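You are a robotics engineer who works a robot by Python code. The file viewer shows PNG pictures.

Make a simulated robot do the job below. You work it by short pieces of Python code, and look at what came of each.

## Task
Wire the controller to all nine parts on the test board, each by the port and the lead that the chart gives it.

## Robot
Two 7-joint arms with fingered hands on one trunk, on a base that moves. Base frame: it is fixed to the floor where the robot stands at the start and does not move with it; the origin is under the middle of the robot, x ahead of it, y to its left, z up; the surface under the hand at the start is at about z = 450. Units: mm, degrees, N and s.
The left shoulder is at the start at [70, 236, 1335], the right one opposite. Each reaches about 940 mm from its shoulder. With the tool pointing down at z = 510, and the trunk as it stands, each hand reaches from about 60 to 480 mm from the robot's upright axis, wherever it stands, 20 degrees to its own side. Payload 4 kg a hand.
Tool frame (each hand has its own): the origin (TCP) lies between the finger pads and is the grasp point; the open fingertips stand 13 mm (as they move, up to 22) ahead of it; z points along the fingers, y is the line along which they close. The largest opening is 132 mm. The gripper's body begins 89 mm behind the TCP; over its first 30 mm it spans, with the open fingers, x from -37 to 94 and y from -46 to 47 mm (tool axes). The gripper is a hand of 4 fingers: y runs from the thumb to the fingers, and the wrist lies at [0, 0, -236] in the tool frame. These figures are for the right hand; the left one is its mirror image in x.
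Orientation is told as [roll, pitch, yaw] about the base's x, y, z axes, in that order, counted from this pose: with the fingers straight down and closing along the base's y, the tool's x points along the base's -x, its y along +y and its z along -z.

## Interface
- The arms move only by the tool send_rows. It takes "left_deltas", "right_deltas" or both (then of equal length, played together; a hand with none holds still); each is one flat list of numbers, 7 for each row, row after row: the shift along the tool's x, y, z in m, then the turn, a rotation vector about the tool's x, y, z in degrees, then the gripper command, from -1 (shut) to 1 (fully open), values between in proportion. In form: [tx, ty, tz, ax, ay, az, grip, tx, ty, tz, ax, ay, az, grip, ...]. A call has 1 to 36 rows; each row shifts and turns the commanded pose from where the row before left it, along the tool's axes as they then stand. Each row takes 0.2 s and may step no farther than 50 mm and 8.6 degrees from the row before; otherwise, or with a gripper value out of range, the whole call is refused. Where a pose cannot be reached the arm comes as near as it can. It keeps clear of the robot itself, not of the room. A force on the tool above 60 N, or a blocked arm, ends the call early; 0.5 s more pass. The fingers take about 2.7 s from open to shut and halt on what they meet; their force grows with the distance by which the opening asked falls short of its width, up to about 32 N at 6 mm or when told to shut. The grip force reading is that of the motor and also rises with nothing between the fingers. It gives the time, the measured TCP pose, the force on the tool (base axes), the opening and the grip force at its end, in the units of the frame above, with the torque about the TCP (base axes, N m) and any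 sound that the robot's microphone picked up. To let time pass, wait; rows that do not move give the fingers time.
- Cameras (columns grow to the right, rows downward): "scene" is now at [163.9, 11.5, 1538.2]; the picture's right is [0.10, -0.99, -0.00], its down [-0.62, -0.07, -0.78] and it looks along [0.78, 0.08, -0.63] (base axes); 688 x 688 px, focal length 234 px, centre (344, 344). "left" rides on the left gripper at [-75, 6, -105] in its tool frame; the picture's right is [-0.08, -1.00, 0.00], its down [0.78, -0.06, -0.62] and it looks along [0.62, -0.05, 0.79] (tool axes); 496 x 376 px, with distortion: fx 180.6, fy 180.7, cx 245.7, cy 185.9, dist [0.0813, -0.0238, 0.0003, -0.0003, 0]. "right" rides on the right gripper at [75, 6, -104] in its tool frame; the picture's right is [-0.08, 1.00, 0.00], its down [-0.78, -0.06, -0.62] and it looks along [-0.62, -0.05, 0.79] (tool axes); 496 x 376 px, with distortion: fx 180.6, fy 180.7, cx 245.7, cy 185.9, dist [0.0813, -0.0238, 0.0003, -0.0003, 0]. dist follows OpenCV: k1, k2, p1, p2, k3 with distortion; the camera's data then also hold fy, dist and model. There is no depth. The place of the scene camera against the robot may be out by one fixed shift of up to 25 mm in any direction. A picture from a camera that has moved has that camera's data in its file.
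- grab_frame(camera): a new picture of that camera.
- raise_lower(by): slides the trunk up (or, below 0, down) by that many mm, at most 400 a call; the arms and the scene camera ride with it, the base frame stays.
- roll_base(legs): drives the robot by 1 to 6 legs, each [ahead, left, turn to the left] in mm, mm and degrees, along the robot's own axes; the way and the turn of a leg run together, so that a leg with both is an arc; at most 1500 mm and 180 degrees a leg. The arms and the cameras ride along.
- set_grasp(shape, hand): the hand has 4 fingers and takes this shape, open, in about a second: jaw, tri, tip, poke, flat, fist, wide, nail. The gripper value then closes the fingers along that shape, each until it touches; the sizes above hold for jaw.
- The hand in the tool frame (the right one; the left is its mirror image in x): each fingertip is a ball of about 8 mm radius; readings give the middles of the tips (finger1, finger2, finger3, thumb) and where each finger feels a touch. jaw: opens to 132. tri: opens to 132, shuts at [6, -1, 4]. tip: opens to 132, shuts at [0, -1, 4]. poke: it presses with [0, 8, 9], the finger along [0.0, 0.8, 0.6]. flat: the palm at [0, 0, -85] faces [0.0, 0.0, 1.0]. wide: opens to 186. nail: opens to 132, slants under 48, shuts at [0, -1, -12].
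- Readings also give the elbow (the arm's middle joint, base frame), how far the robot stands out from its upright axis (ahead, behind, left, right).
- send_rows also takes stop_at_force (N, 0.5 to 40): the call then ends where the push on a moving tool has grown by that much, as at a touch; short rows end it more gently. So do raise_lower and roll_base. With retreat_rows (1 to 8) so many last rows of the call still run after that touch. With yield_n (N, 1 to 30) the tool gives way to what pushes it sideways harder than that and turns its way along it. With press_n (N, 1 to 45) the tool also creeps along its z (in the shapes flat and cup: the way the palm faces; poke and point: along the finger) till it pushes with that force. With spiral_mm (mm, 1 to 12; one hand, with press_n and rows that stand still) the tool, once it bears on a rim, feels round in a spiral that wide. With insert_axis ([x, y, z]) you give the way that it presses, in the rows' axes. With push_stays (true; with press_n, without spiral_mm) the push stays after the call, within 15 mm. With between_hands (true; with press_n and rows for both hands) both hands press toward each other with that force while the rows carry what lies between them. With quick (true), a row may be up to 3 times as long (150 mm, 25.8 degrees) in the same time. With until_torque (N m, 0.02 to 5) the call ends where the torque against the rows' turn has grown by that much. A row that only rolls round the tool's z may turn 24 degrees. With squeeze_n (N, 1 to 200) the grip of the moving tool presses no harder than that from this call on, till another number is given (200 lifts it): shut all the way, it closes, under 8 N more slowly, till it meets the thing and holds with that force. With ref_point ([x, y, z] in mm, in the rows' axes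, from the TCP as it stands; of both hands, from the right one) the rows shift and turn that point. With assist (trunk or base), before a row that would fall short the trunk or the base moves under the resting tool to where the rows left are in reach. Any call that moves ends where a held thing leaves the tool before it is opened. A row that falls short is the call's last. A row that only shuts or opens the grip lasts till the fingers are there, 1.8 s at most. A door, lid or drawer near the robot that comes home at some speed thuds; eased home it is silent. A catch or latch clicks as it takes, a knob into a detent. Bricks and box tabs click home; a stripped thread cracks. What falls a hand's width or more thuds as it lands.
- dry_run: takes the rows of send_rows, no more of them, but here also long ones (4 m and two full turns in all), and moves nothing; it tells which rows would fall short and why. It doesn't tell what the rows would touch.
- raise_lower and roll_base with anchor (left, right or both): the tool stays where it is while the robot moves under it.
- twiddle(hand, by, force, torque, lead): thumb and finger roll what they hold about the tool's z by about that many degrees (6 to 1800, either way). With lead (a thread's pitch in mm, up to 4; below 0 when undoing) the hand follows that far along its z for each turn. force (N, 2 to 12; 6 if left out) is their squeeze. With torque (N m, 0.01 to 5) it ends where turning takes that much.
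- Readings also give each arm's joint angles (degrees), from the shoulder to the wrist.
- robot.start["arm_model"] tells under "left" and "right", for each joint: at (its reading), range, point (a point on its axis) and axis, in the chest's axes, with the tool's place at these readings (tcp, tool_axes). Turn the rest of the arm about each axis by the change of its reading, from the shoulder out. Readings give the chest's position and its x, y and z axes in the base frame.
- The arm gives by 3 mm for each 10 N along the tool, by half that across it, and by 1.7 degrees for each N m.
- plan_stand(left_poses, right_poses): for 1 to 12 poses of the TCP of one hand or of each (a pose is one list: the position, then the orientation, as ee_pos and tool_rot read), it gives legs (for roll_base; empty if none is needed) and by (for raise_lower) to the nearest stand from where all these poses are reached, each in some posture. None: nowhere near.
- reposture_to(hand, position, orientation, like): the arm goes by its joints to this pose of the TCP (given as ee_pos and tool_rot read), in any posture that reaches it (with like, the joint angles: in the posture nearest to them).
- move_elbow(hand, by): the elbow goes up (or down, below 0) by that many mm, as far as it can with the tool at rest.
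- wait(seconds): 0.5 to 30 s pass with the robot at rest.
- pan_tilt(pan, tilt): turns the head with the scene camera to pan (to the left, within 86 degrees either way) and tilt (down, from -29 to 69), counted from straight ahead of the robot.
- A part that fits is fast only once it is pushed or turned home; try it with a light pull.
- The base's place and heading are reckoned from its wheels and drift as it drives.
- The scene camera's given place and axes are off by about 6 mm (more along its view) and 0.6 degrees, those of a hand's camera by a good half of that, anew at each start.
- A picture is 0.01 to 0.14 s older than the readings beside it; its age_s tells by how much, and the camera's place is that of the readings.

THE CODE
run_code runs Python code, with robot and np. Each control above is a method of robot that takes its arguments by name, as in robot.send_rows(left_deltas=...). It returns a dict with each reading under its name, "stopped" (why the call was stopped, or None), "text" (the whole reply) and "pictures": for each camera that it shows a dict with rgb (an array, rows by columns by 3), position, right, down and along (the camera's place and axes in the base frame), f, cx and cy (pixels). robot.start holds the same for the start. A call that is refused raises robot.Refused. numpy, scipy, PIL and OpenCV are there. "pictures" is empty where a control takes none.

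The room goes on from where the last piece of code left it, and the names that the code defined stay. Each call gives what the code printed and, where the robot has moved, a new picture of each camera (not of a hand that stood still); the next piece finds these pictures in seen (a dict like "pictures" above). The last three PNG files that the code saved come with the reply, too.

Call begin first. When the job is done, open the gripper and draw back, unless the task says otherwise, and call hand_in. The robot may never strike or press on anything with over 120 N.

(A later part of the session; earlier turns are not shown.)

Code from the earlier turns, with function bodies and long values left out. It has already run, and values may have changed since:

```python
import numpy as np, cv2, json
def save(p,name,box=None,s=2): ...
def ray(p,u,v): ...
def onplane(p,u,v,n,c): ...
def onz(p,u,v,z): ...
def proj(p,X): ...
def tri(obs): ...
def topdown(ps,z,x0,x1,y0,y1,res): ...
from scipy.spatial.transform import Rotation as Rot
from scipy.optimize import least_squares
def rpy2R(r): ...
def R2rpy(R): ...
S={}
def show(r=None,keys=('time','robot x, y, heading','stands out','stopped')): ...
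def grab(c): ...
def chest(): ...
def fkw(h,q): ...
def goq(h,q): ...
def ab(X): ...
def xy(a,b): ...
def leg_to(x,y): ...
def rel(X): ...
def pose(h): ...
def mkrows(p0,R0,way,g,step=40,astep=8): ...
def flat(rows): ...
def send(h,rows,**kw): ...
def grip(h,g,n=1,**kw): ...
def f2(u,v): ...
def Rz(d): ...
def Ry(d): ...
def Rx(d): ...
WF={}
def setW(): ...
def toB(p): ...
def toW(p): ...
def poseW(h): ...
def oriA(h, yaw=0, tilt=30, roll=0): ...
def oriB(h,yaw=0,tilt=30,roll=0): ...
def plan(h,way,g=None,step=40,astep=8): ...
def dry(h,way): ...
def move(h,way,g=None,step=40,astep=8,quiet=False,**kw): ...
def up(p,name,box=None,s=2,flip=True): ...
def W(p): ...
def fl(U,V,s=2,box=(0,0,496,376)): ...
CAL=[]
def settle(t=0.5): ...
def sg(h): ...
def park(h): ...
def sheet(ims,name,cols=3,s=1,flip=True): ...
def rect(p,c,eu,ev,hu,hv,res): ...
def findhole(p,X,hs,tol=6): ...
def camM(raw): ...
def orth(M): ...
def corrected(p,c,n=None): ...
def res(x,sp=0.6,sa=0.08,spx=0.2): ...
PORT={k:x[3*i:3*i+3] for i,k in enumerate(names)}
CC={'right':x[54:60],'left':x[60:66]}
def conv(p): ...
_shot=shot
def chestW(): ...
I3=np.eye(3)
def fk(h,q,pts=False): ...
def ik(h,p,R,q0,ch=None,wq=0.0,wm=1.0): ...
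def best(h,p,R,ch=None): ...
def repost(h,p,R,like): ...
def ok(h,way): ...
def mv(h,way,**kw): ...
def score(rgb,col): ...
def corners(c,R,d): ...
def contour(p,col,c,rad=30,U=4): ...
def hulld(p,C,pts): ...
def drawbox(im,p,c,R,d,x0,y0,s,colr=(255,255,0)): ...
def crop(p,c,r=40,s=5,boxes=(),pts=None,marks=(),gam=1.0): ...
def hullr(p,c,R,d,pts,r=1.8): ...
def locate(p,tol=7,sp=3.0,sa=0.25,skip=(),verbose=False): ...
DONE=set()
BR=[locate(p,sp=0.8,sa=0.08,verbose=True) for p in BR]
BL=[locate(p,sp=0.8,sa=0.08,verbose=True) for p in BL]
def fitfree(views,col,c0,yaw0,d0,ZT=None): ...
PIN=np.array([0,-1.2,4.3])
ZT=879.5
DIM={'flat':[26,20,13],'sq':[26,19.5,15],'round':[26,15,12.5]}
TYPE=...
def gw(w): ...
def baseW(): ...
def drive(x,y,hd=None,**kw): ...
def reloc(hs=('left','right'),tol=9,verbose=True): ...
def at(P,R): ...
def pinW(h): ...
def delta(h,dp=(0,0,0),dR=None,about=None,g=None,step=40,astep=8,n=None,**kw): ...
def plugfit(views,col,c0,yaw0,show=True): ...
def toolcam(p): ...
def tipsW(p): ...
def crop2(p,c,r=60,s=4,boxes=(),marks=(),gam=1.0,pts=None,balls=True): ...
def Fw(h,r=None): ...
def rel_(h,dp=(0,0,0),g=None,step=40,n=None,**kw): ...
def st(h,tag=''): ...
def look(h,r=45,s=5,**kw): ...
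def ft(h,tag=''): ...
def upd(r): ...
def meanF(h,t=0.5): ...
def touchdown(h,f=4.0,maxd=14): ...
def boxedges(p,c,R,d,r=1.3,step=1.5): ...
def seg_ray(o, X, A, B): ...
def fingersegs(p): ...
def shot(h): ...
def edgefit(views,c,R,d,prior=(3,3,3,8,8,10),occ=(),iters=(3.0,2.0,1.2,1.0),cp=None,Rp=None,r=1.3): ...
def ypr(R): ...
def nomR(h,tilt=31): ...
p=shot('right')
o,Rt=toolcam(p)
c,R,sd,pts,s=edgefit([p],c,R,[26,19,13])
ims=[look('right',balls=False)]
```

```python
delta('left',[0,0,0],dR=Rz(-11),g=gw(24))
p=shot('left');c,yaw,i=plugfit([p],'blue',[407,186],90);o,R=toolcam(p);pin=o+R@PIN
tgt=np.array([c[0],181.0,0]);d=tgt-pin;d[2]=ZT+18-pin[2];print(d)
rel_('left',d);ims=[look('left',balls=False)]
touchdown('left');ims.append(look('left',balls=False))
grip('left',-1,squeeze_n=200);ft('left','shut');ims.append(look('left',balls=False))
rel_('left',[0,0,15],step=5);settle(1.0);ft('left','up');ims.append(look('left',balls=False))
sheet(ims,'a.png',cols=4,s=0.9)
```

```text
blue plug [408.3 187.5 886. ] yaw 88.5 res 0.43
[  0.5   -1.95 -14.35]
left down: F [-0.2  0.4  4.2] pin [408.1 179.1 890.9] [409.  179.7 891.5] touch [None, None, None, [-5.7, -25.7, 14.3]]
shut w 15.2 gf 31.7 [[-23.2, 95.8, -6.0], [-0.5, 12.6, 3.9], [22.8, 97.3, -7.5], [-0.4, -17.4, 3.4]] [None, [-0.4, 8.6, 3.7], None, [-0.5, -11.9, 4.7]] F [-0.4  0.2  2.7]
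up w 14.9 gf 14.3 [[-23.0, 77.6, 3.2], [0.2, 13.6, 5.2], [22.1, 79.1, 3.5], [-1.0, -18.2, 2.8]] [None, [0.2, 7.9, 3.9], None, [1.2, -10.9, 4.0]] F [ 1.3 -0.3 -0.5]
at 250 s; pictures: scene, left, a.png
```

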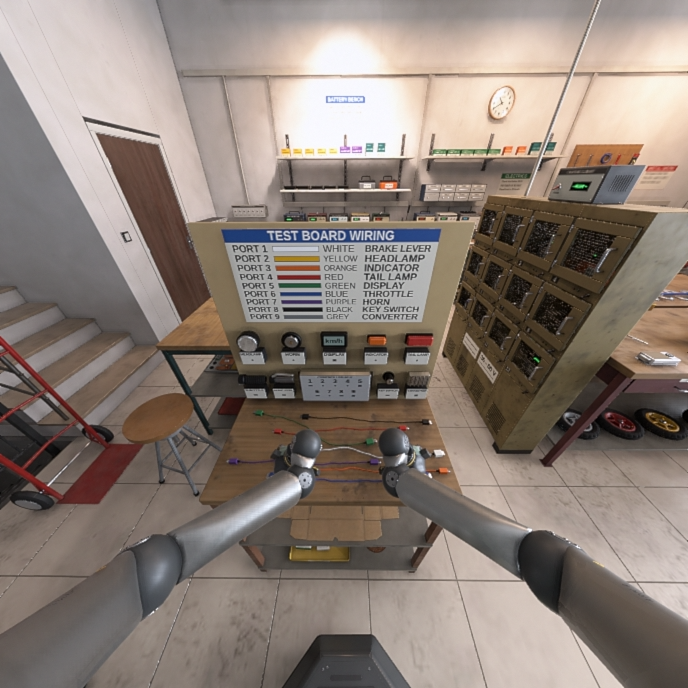

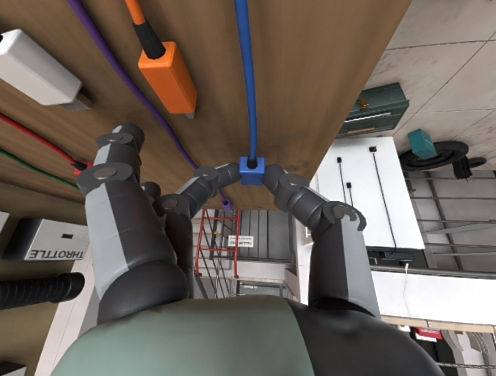

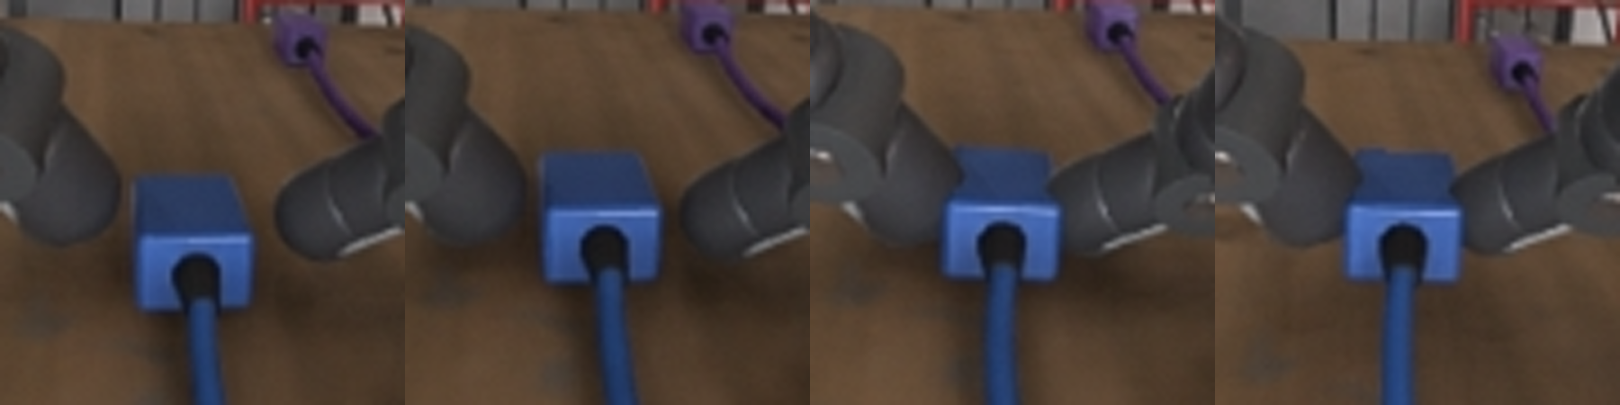

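```python
def interp(p0,R0,p1,R1,n):
    rv=Rot.from_matrix(R0.T@R1).as_rotvec();return [(p0+(p1-p0)*(i+1)/n,R0@Rot.from_rotvec(rv*(i+1)/n).as_matrix()) for i in range(n)]
def both(ways,step=25,astep=6,check=True,quiet=False,**kw):
    cur={h:poseW(h) for h in ways};K=len(next(iter(ways.values())));seq={h:[] for h in ways}
    for k in range(K):
        n=max(int(np.ceil(max(np.linalg.norm(ways[h][k][0]-cur[h][0])/step,np.degrees(Rot.from_matrix(cur[h][1].T@ways[h][k][1]).magnitude())/astep,1))) for h in ways)
        for h in ways: seq[h]+=interp(*cur[h],np.array(ways[h][k][0],float),ways[h][k][1],n);cur[h]=seq[h][-1]
    rows={h:plan(h,seq[h],step=1e3,astep=1e3) for h in ways};n=len(rows[h])
    for i in range(0,n,36):
        args={h+'_deltas':flat(rows[h][i:i+36]) for h in ways}
        if check:
            t=robot.dry_run(**args)['text']
            if not t.startswith('every row is in reach'): print('DRY',t[:700]);raise RuntimeError('reach')
        r=upd(robot.send_rows(**args,**kw))
        if r['stopped']: print('STOP',r['stopped']);break
    if not quiet:
        for h in ways: print(h,'pin',pinW(h).round(1),'F',Fw(h).round(1),'w',S[h+'_grip_width'],S[h+'_finger_force'],'q',np.round(S[h+'_joint angles']))
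    return r
both({'right':[at([412,-268,935],oriA('right',-72,31)),at([425,-225,975],oriA('right',-35,31)),at([440,-205,1000],oriA('right',5,31))],
      'left':[at([412,162,935],oriA('left',72,31)),at([425,125,975],oriA('left',35,31)),at([440,105,1000],oriA('left',-5,31))]})
settle()
sheet([look('right',r=35,s=8,balls=False),look('left',r=35,s=8,balls=False)],'a.png',cols=2)
```

```text
right pin [ 440.4 -205.6 1002. ] F [0.1 0.1 0. ] w 14.0 14.6 q [ -1.   3. -14. 112.  14. -79. -94.]
left pin [440.9 105.7 998.3] F [-0.6  0.6  1.1] w 14.8 14.7 q [  1.   5. -17. 111.   8. -79. -86.]
at 254 s; pictures: scene, right, left, a.png
```

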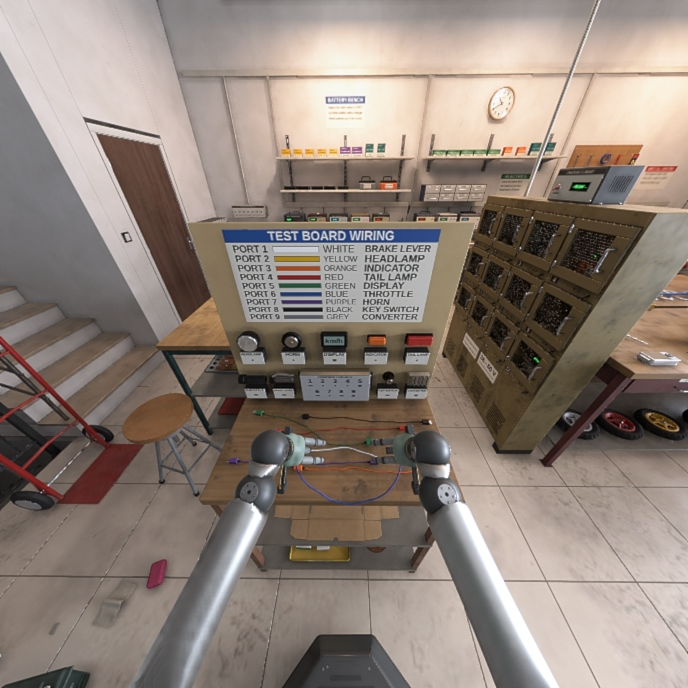

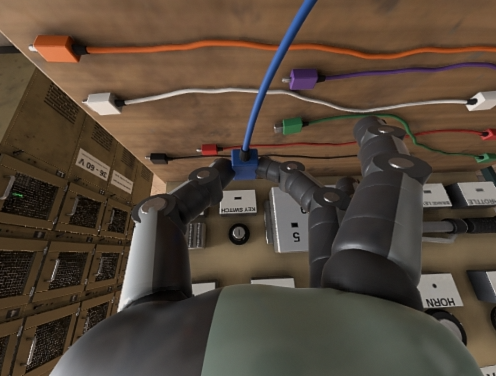

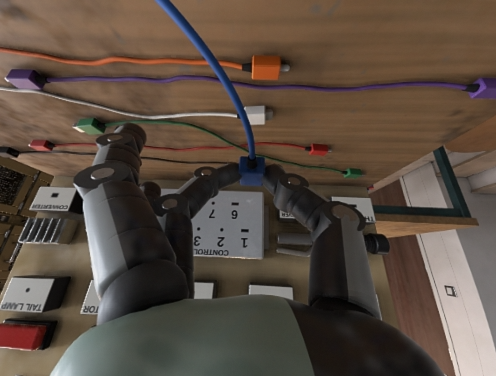

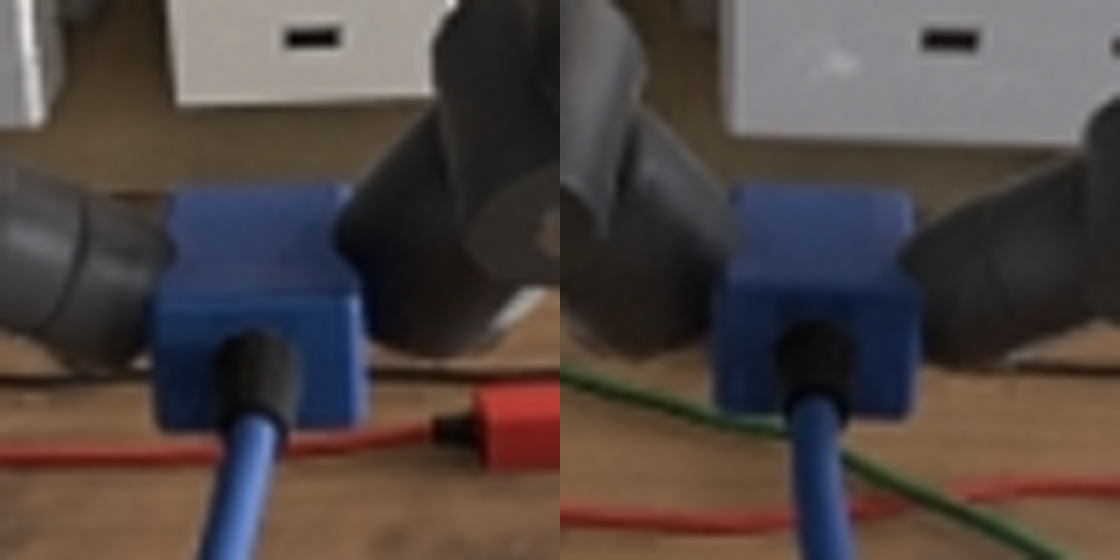

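```python
def edgefit(views,c,R,d,prior=(3,3,3,8,8,10),occ=(),iters=(3.0,2.0,1.2,1.0),cp=None,Rp=None,r=1.3,own=None,extra=None):
    c=np.array(c,float);cp=c.copy() if cp is None else cp;Rp=R.copy() if Rp is None else Rp;x=np.r_[Rp.T@(c-cp),np.degrees(cv2.Rodrigues(Rp.T@R)[0].ravel())]
    ap=lambda x:(cp+Rp@x[:3],Rp@cv2.Rodrigues(np.radians(x[3:]))[0])
    imgs=[np.sqrt(p['rgb'].astype(np.float32)+8)*12 for p in views]
    for rng in iters:
        c,R=ap(x);data=[]
        for p,img in zip(views,imgs):
            E=boxedges(p,c,R,d,r,step=1.0);X=c+E[:,:3]@R.T;keep=np.ones(len(E),bool)
            segs=list(occ)+[(c+R@[-d[0]/2-2,0,0],c+R@[-d[0]/2-9,0,0],4.8),(c+R@[-d[0]/2-9,0,0],c+R@[-d[0]/2-45,0,-3],4.5)]
            if p['h']==own:
                o,Rt=toolcam(p);px=(R.T@(o+Rt@PIN-c))[0]
                keep&=~((E[:,3]>.5)&(np.abs(E[:,0]-px-1)<11))
                keep&=~((E[:,0]>0)&(E[:,4]>.5)&(np.abs(E[:,1])>d[1]/2-2.5))
                keep&=~((E[:,0]>0)&(E[:,5]>.5))&~((E[:,3]>.5)&(E[:,2]<0))
            elif 'tips' in p: segs+=fingersegs(p)
            for A,B,rad in segs: keep&=seg_ray(p['position'],X,A,B)>rad
            E=E[keep];X=X[keep]
            if len(E)<3: continue
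            uv=proj(p,X);t=proj(p,X+E[:,3:6]@R.T*0.5)-uv;t/=np.linalg.norm(t,axis=1)[:,None];n=t[:,::-1]*[1,-1]
            ss=np.arange(-rng-1,rng+1.01,0.125);Q=(uv[:,None]+ss[None,:,None]*n[:,None])
            pr=sum(cv2.remap(img,(Q+k*t[:,None])[...,0].astype('f'),(Q+k*t[:,None])[...,1].astype('f'),cv2.INTER_CUBIC) for k in(-.7,0,.7))/3
            g=np.linalg.norm(pr[:,8:]-pr[:,:-8],axis=2);s2=ss[4:-4];gw_=g*np.exp(-0.5*(s2/(rng*1.1))**2)
            j=gw_.argmax(1);off=[];wt=[]
            for i in range(len(E)):
                lo,hi=max(0,j[i]-5),min(len(s2),j[i]+6);gg=np.maximum(g[i,lo:hi]-0.7*g[i,j[i]],0);off.append((gg@s2[lo:hi])/(gg.sum()+1e-9));wt.append(min(1,g[i,j[i]]/12)**2*E[i,6]*(abs(s2[j[i]])<rng+.3))
            data.append((p,E[:,:3],uv+np.array(off)[:,None]*n,n,np.array(wt)))
        def f(x):
            c,R=ap(x);return np.concatenate([((proj(p,c+X@R.T)-U)*n).sum(1)*w/0.6 for p,X,U,n,w in data]+[x/np.array(prior)]+([extra(c,R)] if extra else []))
        s=least_squares(f,x,loss='soft_l1',f_scale=0.7);x=s.x
    c,R=ap(x);sd=np.sqrt(np.diag(np.linalg.inv(s.jac.T@s.jac)))
    return c,R,sd,[dd[2][dd[4]>0.3] for dd in data],s
DIM['flat']=[26,19.3,13]
INH={}
def inhand(h,col,p=None,init=None,verbose=True,s=8):
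    p=p or shot(h);d=DIM[TYPE[col]];o,Rt=toolcam(p);Rn=Rt@nomR(h)
    R=Rn@Rz(4*sg(h));c=o+Rt@PIN+R@[5,0,-(11.3-d[2]/2)];cp,Rp=c,R
    if init: c,R=o+Rt@init[0],Rt@init[1]
    c,R,sd,pts,sol=edgefit([p],c,R,d,prior=(2,2,2,5,6,4),own=h,cp=cp,Rp=Rp)
    INH[h]=(Rt.T@(c-o),Rt.T@R)
    if verbose: print(h,'plug rel pin',(Rn.T@(c-o-Rt@PIN)).round(2),'ypr in hand',ypr(Rn.T@R).round(1),'sd',sd.round(1))
    return c,R,p,crop2(p,c,r=30,s=s,boxes=[(c,R,d)],pts=pts[0],balls=False)
ims=[inhand(h,'blue')[3] for h in('right','left')]
sheet(ims,'a.png',cols=2)
print(best('right',*at([680,72,951],oriA('right',5,31)),(np.array([-10,190,1459.]),I3)),best('left',*at([692,329,941],oriA('left',-5,31)),(np.array([-10,190,1459.]),I3)))
```

```text
right plug rel pin [ 4.47  0.84 -4.97] ypr in hand [-4.8 -2.9 -0. ] sd [0.9 0.2 0.5 1.4 0.7 1. ]
left plug rel pin [ 5.77  1.64 -4.94] ypr in hand [ 5.  -1.2  0.5] sd [1.2 0.1 0.5 1.6 0.8 0.8]
(array([ 38.6 ,  19.9 , -47.13,  72.6 , -38.5 , -54.9 , -13.2 ]), np.float64(3.172807424631933e-05), np.float64(42.902391691292806)) (array([ 42.01,  22.01, -51.94,  68.69, -38.42, -49.23, -10.61]), np.float64(3.767840827955443e-05), np.float64(45.00945137625888))
at 254 s; pictures: a.png
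```

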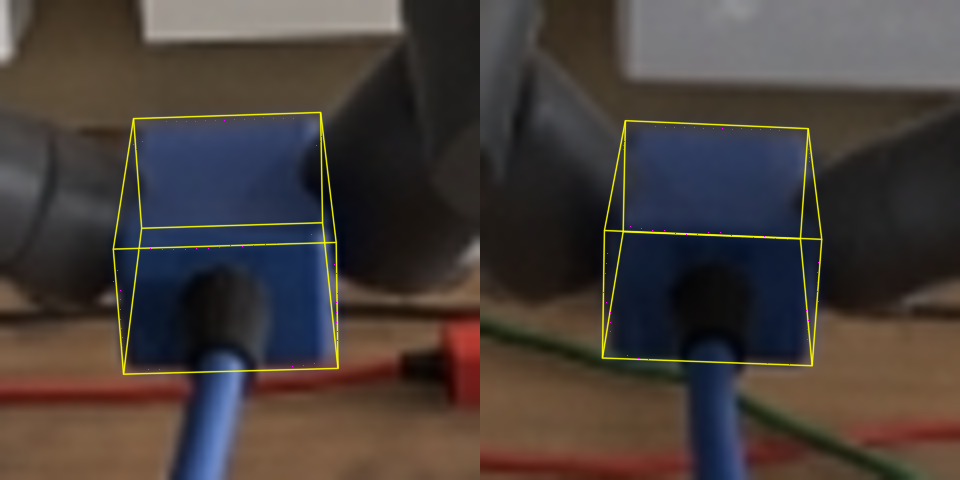

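```python
drive(-10,190,0);settle();reloc()
TIPL=10.0
def plugpose(h):
    p,R=poseW(h);return p+R@INH[h][0],R@INH[h][1]
def for_plug(h,c,Rp=I3):
    R=Rp@INH[h][1].T;return (np.array(c,float)-R@INH[h][0],R)
def pre(h,port,gap): return for_plug(h,PORT[port]-[13+TIPL+gap,0,0])
both({'right':[pre('right','p6',50)],'left':[at([590,345,985],oriA('left',-5,31))]})
mv('right',pre('right','p6',20));settle()
p=locate(shot('right'),sp=0.8,sa=0.08,verbose=True)
c,R,p,im=inhand('right','blue',p);print('tip',c+R@[23,0,0],ypr(R))
sheet([im,crop2(p,c,r=60,s=4,balls=False,marks=[PORT['p6']])],'a.png',cols=2)
```

```text
base (array([-13.3 , 185.52]), np.float64(0.3624209370556173)) 
reloc 10 [-1.82 -0.44 -0.13  0.72  0.64 -0.14 -0.71 -0.64 -0.17] maxres 0.16
right pin [621.6  70.5 954.9] F [-0.4 -0.1  0.1] w 14.1 14.5 q [ 12.  -1. -18.  90.  14. -74. -90.]
left pin [589.2 343.5 986.2] F [ 0.4 -0.8  0.1] w 14.8 14.4 q [  5.   2. -14. 103.   5. -77. -87.]
right at [649.7  70.9 960.2] err [-1.1 -1.1  0.2] 0.4 F [-0.3 -0.   0.7] w 14.1 q [ 16.  -3. -15.  84.  11. -72. -90.]  
locate right ['p1', 'p2', 'p4', 'p5', 'p6', 'p9'] [ 0.09 -0.18 -0.33  0.07 -0.    0.02] res 0.1
right plug rel pin [ 5.31  1.26 -5.45] ypr in hand [-4.1 -3.3  0.5] sd [1.  0.2 0.5 1.4 0.8 0.9]
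tip [679.83  70.82 949.87] [ 0.5  -0.16  0.91]
at 261 s; pictures: scene, right, left, a.png
```

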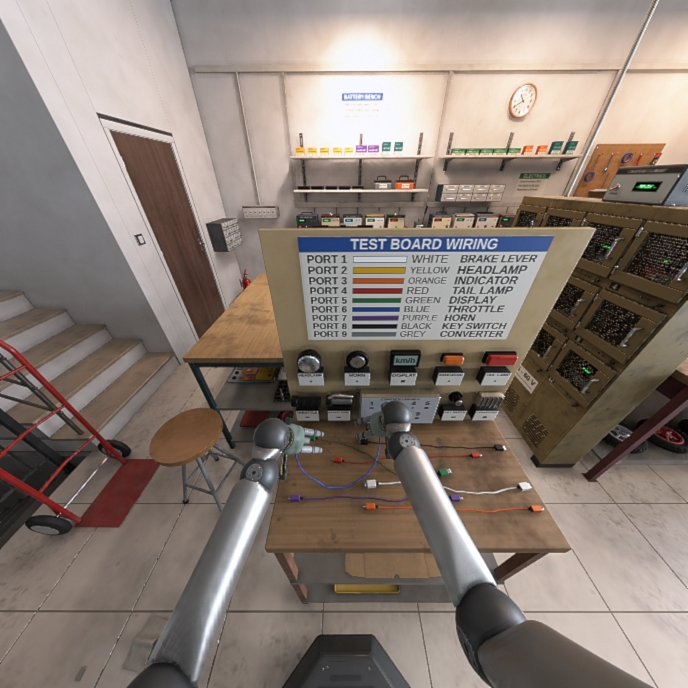

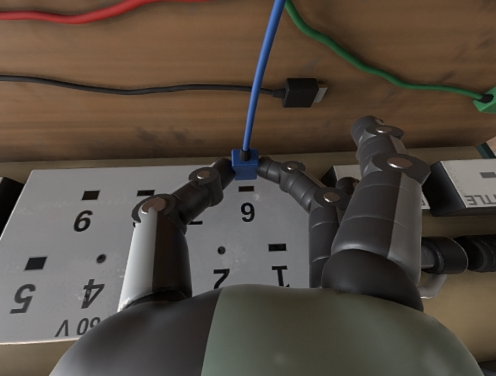

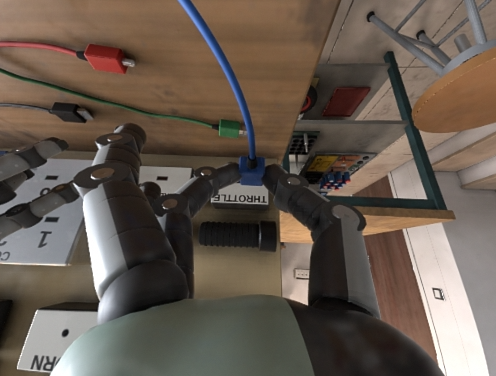

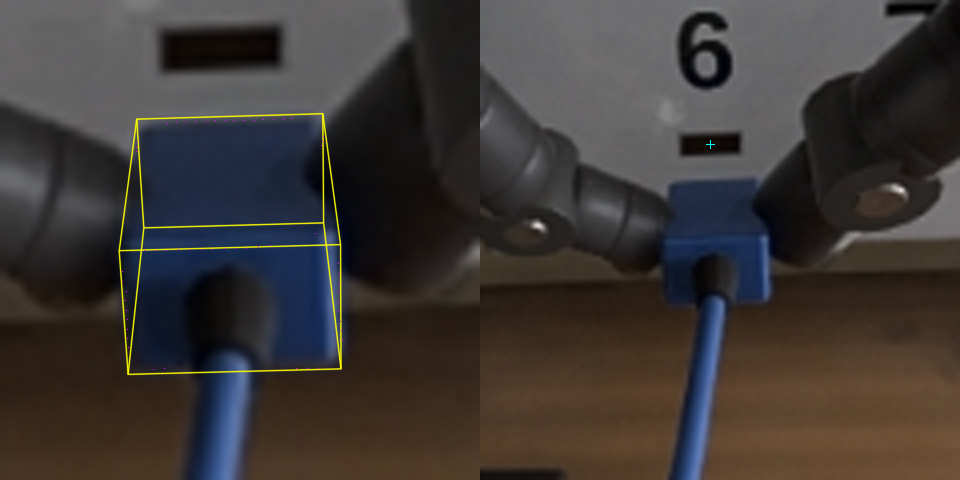

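```python
def aim(h,col,port,gap,off=(0,0),verbose=True,rot=False):
    p=locate(shot(h),sp=0.8,sa=0.08,skip=() if gap>8 else (port,));c,R,p,im=inhand(h,col,p,init=INH.get(h),verbose=verbose)
    tip=c+R@[13+TIPL,0,0];e=PORT[port]-[gap,0,0]+[0,off[0],off[1]]-tip
    print('   n',p['n'],'tip-port',(tip-PORT[port]).round(2),'ypr',ypr(R).round(1))
    return e,R,im,tip
e,R,im,tip=aim('right','blue','p6',5);rel_('right',e,step=8);settle()
e,R,im1,tip=aim('right','blue','p6',5);rel_('right',[0,e[1],e[2]]);settle()
e,R,im2,tip=aim('right','blue','p6',5)
x0=pinW('right')
r=rel_('right',[16,0,0],step=1.0,stop_at_force=3);ft('right');print(r['stopped'],pinW('right')-x0,r.get('sound'))
e,R,im3,tip=aim('right','blue','p6',0)
sheet([im1,im2,im3],'a.png',cols=3)
```

```text
right plug rel pin [ 5.28  1.27 -5.42] ypr in hand [-4.1 -3.1  0.3] sd [1.  0.2 0.5 1.4 0.8 0.9]
   n 5 tip-port [-20.32  -1.31  -1.14] ypr [ 0.6 -0.   0.7]
right plug rel pin [10.79  1.42 -7.91] ypr in hand [-5.  -5.8 -0.3] sd [1.5 0.2 0.7 1.8 1.  1. ]
   n 5 tip-port [ 0.2   0.84 -1.84] ypr [-0.4 -2.7  0. ]
right plug rel pin [ 9.66  1.18 -6.32] ypr in hand [-6.7 -9.9 -0.1] sd [1.4 0.1 0.7 1.9 1.1 1.1]
   n 5 tip-port [-1.72 -0.69  3.76] ypr [-2.2 -6.9  0.1]
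 w 14.6 gf 22.8 [[23.4, 78.0, 3.3], [0.9, 14.6, 5.3], [-22.8, 77.6, 4.2], [0.1, -16.4, 2.9]] [None, [0.7, 9.5, 4.0], None, [-0.1, -9.1, 4.2]] F [-0.5 -0.2 -0.5]
stopped in row 10 (right hand): the force on the tool changed by as much as was asked; the commanded pose now lies on the row's line, as far along as the tool got [ 8.57 -0.07  2.91] None
right plug rel pin [ 9.46  1.87 -7.5 ] ypr in hand [-3.7 -5.3  0.1] sd [1.5 0.2 0.8 1.7 1.2 1.1]
   n 5 tip-port [7.21 2.25 2.23] ypr [ 1.  -2.3  0.5]
at 266 s; pictures: scene, right, a.png
```

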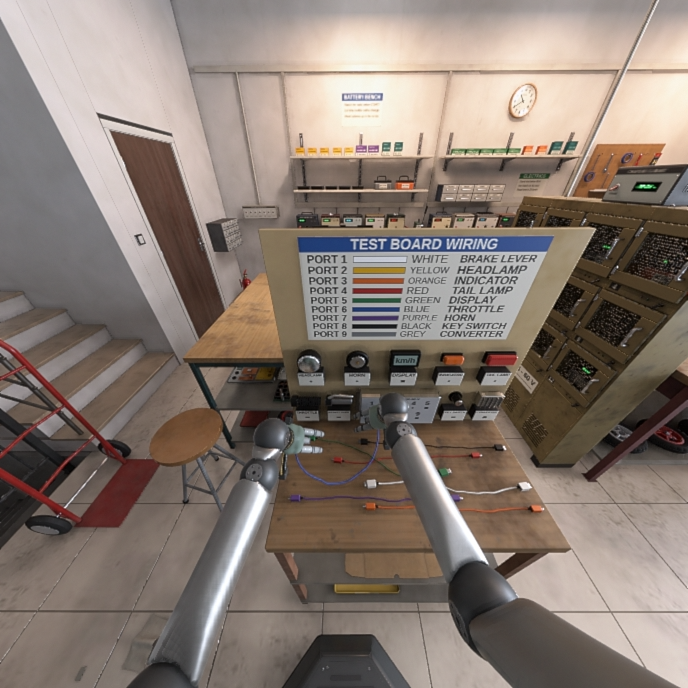

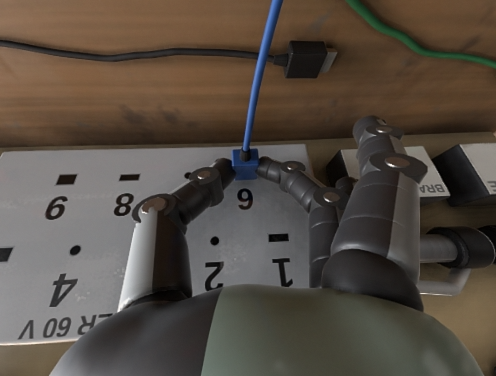

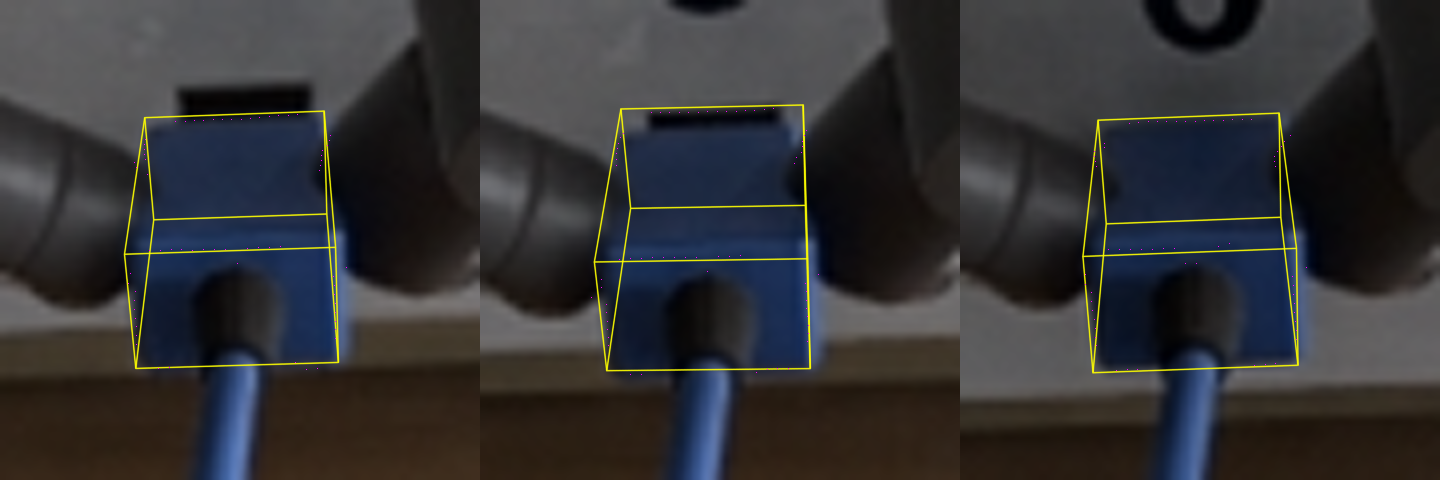

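```python
def setINH(h,relp,y):
    Rn=nomR(h);INH[h]=(PIN+Rn@np.array(relp,float),Rn@Rot.from_euler('ZYX',y,degrees=True).as_matrix())
setINH('right',[5.0,1.1,-5.25],[-4.4,-3.0,0.3])
def where(h,port,p=None,col='blue'):
    p=p or locate(shot(h),sp=0.8,sa=0.08,skip=(port,));o,Rt=toolcam(p);c=o+Rt@INH[h][0];R=Rt@INH[h][1]
    tip=c+R@[13+TIPL,0,0];print('   n',p['n'],'tip-port',(tip-PORT[port]).round(2),'ypr',ypr(R).round(1))
    return tip-PORT[port],R,crop2(p,c,r=30,s=8,boxes=[(c,R,DIM[TYPE[col]])],balls=False,marks=[PORT[port]],gam=0.7)
e,R,im=where('right','p6')
rel_('right',[-8,0,0],step=2);settle();e,R,im2=where('right','p6')
ims=[im,im2]
for V,c,yaw in((BR,[410.95,-289.2,886],-89.6),(BL,[409.7,185.3,886],90.2)):
    c=np.array(c);Rr=Rz(yaw)
    for p in V: ims.append(crop(p,c+Rr@[12,0,0],r=24,s=10,boxes=[(c,Rr,DIM['flat']),(c+Rr@[18,0,0],Rr,[10,14,4.5],(255,0,0))]))
c=np.array([537.1,-128.05,887]);Rr=Rz(-79.2)
for k in(12,9): ims.append(crop(CAL[k],c+Rr@[12,0,0],r=24,s=10,boxes=[(c,Rr,DIM['sq']),(c+Rr@[19,0,0],Rr,[12,12,8],(255,0,0))]))
c=np.array([595.4,-257.7,885.8]);Rr=Rz(-88.1)
ims.append(crop(CAL[7],c+Rr@[12,0,0],r=24,s=10,boxes=[(c,Rr,DIM['round']),(c+Rr@[18,0,0],Rr,[10,5,5],(255,0,0))]))
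sheet(ims,'a.png',cols=3)
```

```text
n 5 tip-port [2.97 0.82 3.77] ypr [0.2 0.1 0.7]
   n 5 tip-port [-5.12  1.17  2.19] ypr [0.2 0.1 0.7]
at 268 s; pictures: scene, right, a.png
```

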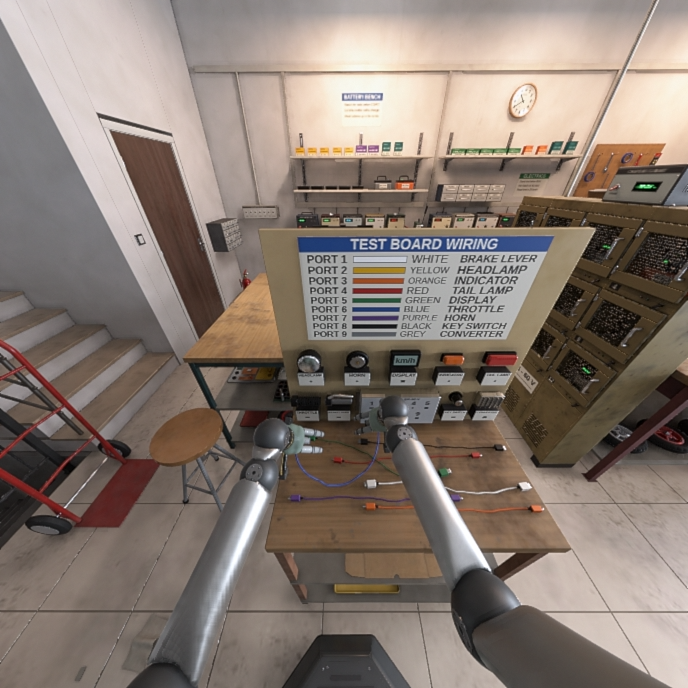

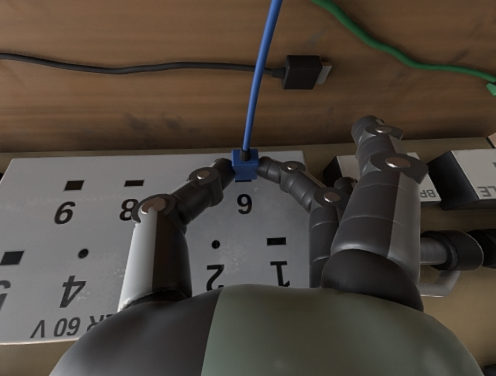

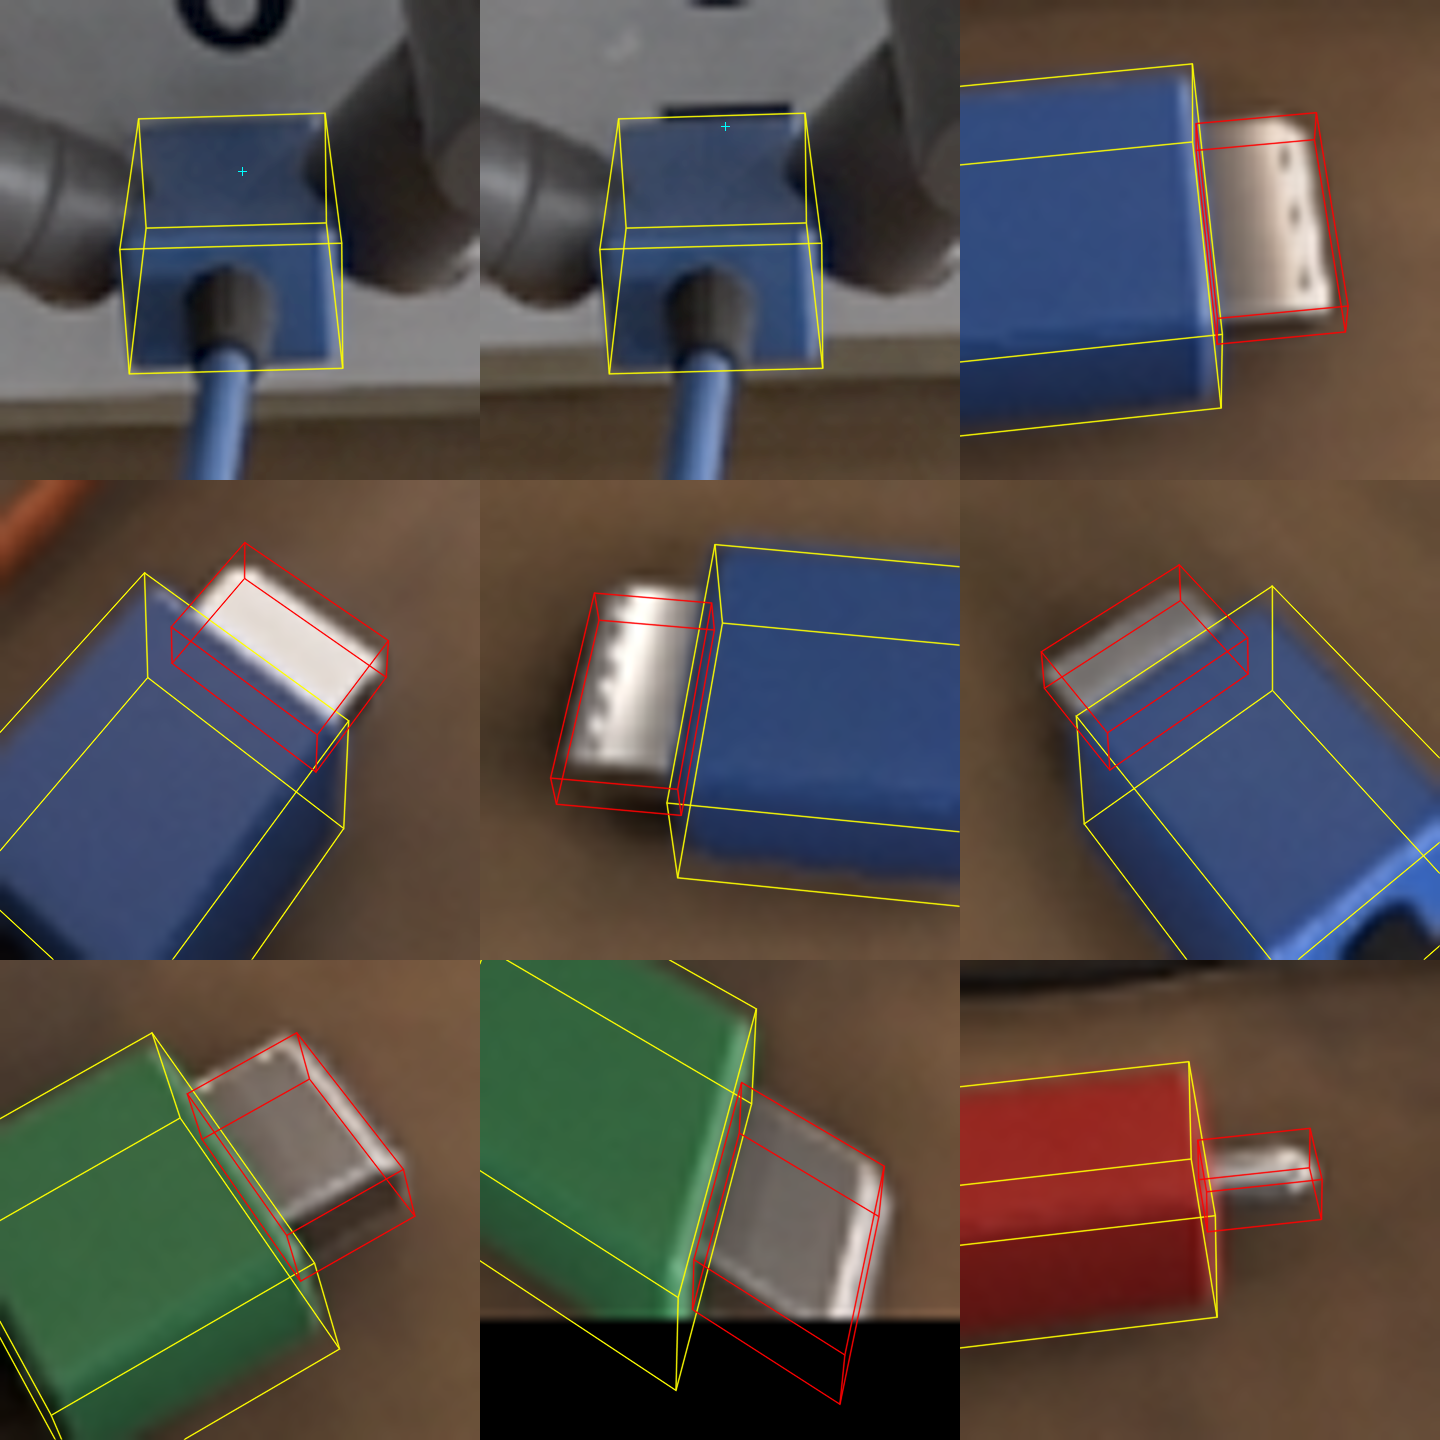

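```python
TIPL=9.5
setINH('right',[3.2,1.1,-4.4],[-4.4,-3.0,0.3])
e,R,im=where('right','p6')
rel_('right',[2,-e[1],-e[2]]);settle();e,R,im=where('right','p6')
rel_('right',[-2.5-e[0],-e[1],-e[2]]);settle();e,R,im1=where('right','p6')
if max(abs(e[1]),abs(e[2]))>0.4:
    rel_('right',[0.5,-e[1],-e[2]]);settle();e,R,im1=where('right','p6')
for i in range(8):
    rel_('right',[1.5,0,0]);F=meanF('right');e,R,im2=where('right','p6');print(F.round(1),S['right_finger_force'],S.get('sound'))
    if F[0]<-5: break
sheet([im,im1,im2],'a.png',cols=3)
```

```text
n 5 tip-port [-7.37  1.02  3.14] ypr [0.2 0.1 0.7]
   n 5 tip-port [-6.06 -0.47  0.8 ] ypr [0.2 0.  0.7]
   n 5 tip-port [-2.94 -0.21 -0.04] ypr [0.2 0.1 0.7]
   n 5 tip-port [-1.18 -0.08 -0.38] ypr [0.3 0.  0.7]
[ 0.3 -0.1  0. ] 14.1 None
   n 5 tip-port [-0.06  0.19 -0.35] ypr [0.3 0.1 0.7]
[-0.   0.2 -0.2] 14.3 None
   n 5 tip-port [ 1.02 -0.64 -0.21] ypr [ 0.2 -0.   0.7]
[-0.6  0.1  0.5] 14.7 None
   n 5 tip-port [ 2.28 -0.58 -0.59] ypr [0.2 0.1 0.7]
[-2.6 -0.4  0.9] 31.8 None
   n 4 tip-port [ 3.47 -0.45 -0.27] ypr [0.2 0.1 0.7]
[-4.6 -0.6  0.7] 31.9 None
   n 4 tip-port [ 4.2  -0.46 -0.05] ypr [0.3 0.2 0.7]
[-6.2 -0.5  1.2] 31.8 None
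at 276 s; pictures: scene, right, a.png
```

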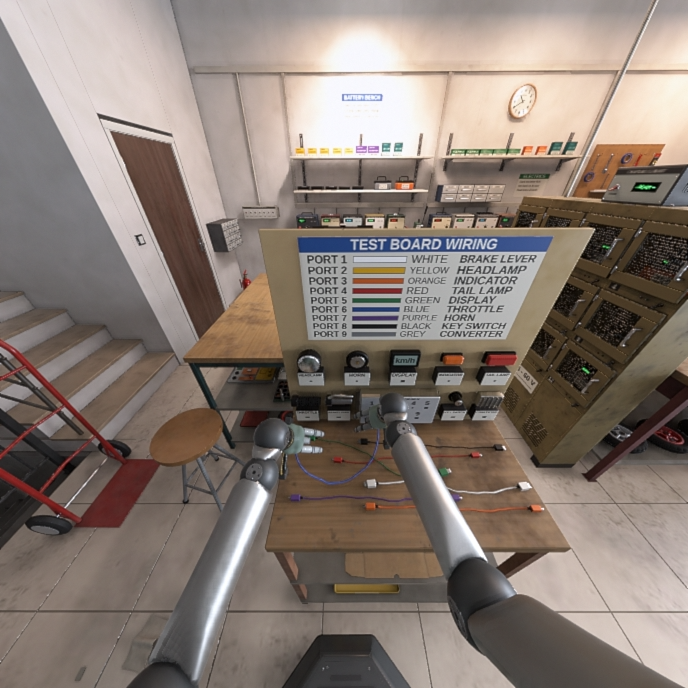

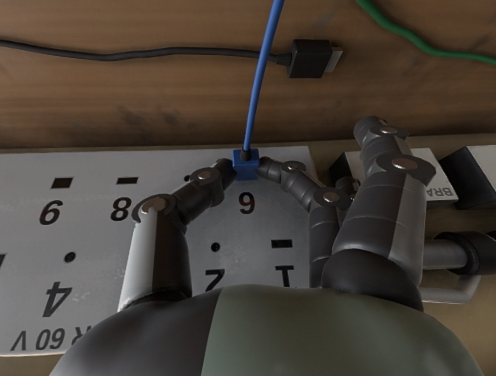

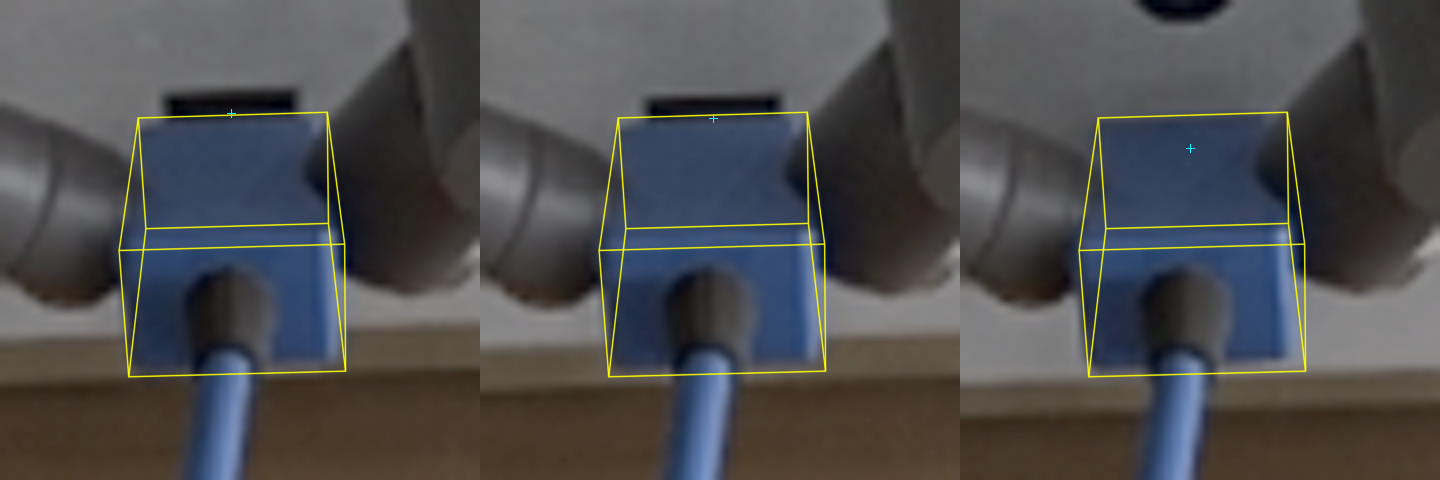

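```python
ims=[]
for i in range(10):
    r=rel_('right',[1.5,0,0]);snd=[l for l in r['text'].split('\n') if 'sound' in l or 'click' in l or 'heard' in l]
    F=meanF('right');snd+=[l for l in S['text'].split('\n') if 'sound' in l or 'click' in l or 'heard' in l]
    e,R,im=where('right','p6');ims.append(im);print(F.round(1),S['right_finger_force'],snd,S.get('right_touch'))
    if F[0]<-18: break
sheet([ims[0],ims[len(ims)//2],ims[-1]],'a.png',cols=3)
```

```text
n 4 tip-port [ 5.08 -0.52 -0.56] ypr [0.3 0.2 0.7]
[-9.3 -1.1  1.9] 32.6 [] [None, [0.4, 9.8, 4.1], None, [-0.1, -10.0, 3.7]]
   n 4 tip-port [ 5.58 -0.48 -0.13] ypr [0.2 0.3 0.7]
[-10.8  -0.8   1.6] 32.2 [] [None, [-0.2, 10.1, 4.0], None, [-0.2, -9.5, 2.4]]
   n 4 tip-port [ 6.17 -0.44 -0.22] ypr [0.2 0.4 0.7]
[-12.5  -1.2   1.7] 32.0 [] [None, [-0.2, 10.7, 4.2], None, [-0.1, -9.1, 2.6]]
   n 4 tip-port [ 8.99 -0.26 -0.28] ypr [0.1 0.3 0.7]
[-11.8  -2.6   1.4] 31.8 [] [None, [0.2, 9.9, 4.0], None, [0.2, -10.1, 3.1]]
   n 4 tip-port [10.27 -0.37 -0.2 ] ypr [0.2 0.3 0.7]
[-9.9 -1.6  1.4] 32.0 ['heard: snap'] [None, [0.2, 9.7, 3.6], None, [0.6, -9.7, 3.5]]
   n 4 tip-port [10.49 -0.44 -0.49] ypr [0.2 0.4 0.7]
[-12.3  -1.1   1.2] 32.1 [] [None, [0.0, 8.7, 4.0], None, [0.1, -10.1, 3.4]]
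   n 4 tip-port [10.58 -0.29 -0.9 ] ypr [0.2 0.4 0.7]
[-15.9  -3.    2.9] 32.2 [] [None, [0.3, 9.1, 3.2], None, [0.1, -10.7, 2.4]]
   n 4 tip-port [10.81 -0.44 -1.12] ypr [0.2 0.4 0.7]
[-18.5  -3.3   3.9] 32.0 [] [None, [-0.2, 8.2, 4.0], None, [-0.6, -9.8, 3.4]]
at 284 s; pictures: scene, right, a.png
```

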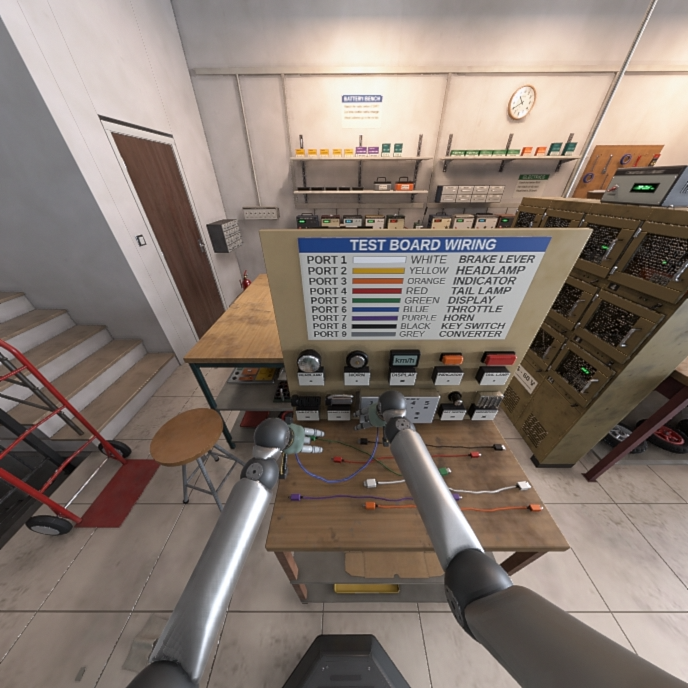

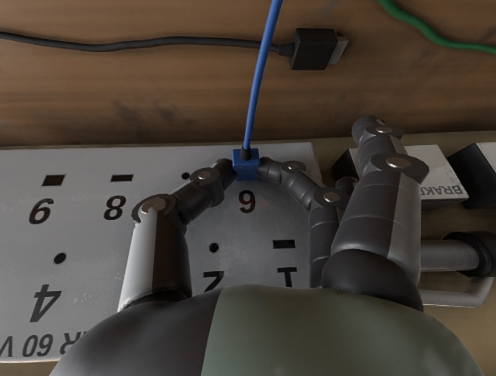

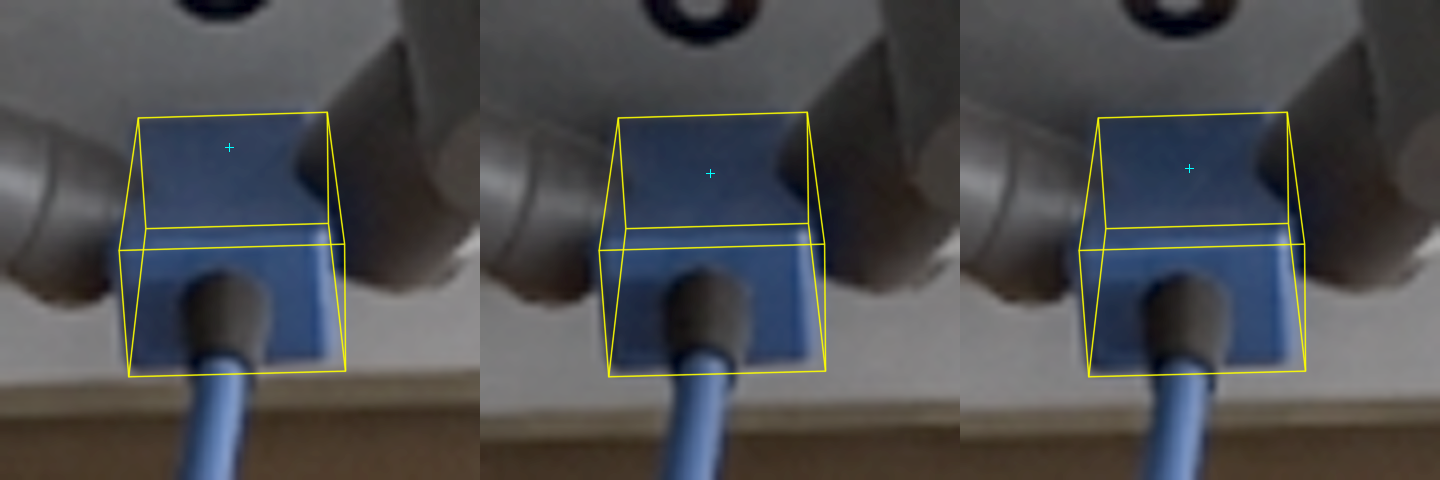

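```python
def heard(r): return [l for l in r['text'].split('\n') if l.startswith('heard')]
def relax(h,fx=0.0,n=5,tol=0.9):
    for i in range(n):
        F=meanF(h);E=F-[fx,0,0]
        if np.abs(E).max()<tol: break
        r=rel_(h,np.clip(E*[0.42,0.25,0.25],-5,5),step=2.5)
        if heard(r): print(heard(r))
    return F
print(relax('right'));e,R,im0=where('right','p6')
print(relax('right',3.0));e,R,im1=where('right','p6')
print(relax('right'));e,R,im2=where('right','p6')
grip('right',gw(27));ft('right')
rel_('right',[-25,0,14],step=6);settle()
DONE.add('p6')
p=locate(shot('right'),sp=0.8,sa=0.08,verbose=True)
c0=PORT['p6']-[13,0,0]
sheet([im1,crop(p,c0,r=30,s=8,boxes=[(c0,I3,DIM['flat'])],gam=0.7)],'a.png',cols=2)
```

```text
[ 0.95 -0.37 -1.45]
   n 4 tip-port [ 9.61 -0.16 -0.33] ypr [0.2 0.  0.7]
[ 2.93 -0.33  0.16]
   n 4 tip-port [ 9.55 -0.43 -0.55] ypr [0.2 0.  0.7]
[-0.31  2.12  0.  ]
   n 4 tip-port [ 9.18 -0.76 -0.32] ypr [0.3 0.  0.7]
 w 28.5 gf 0.1 [[23.5, 100.1, -9.8], [-0.3, 23.6, 5.0], [-22.4, 102.2, -12.6], [0.6, -24.2, 4.1]] None F [ 0.3 -0.1  0.1]
locate right ['p1', 'p2', 'p4', 'p5', 'p8', 'p9', 'brake'] [-0.59 -0.75  0.19  0.06  0.02 -0.02] res 0.04
at 300 s; pictures: scene, right, a.png
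```

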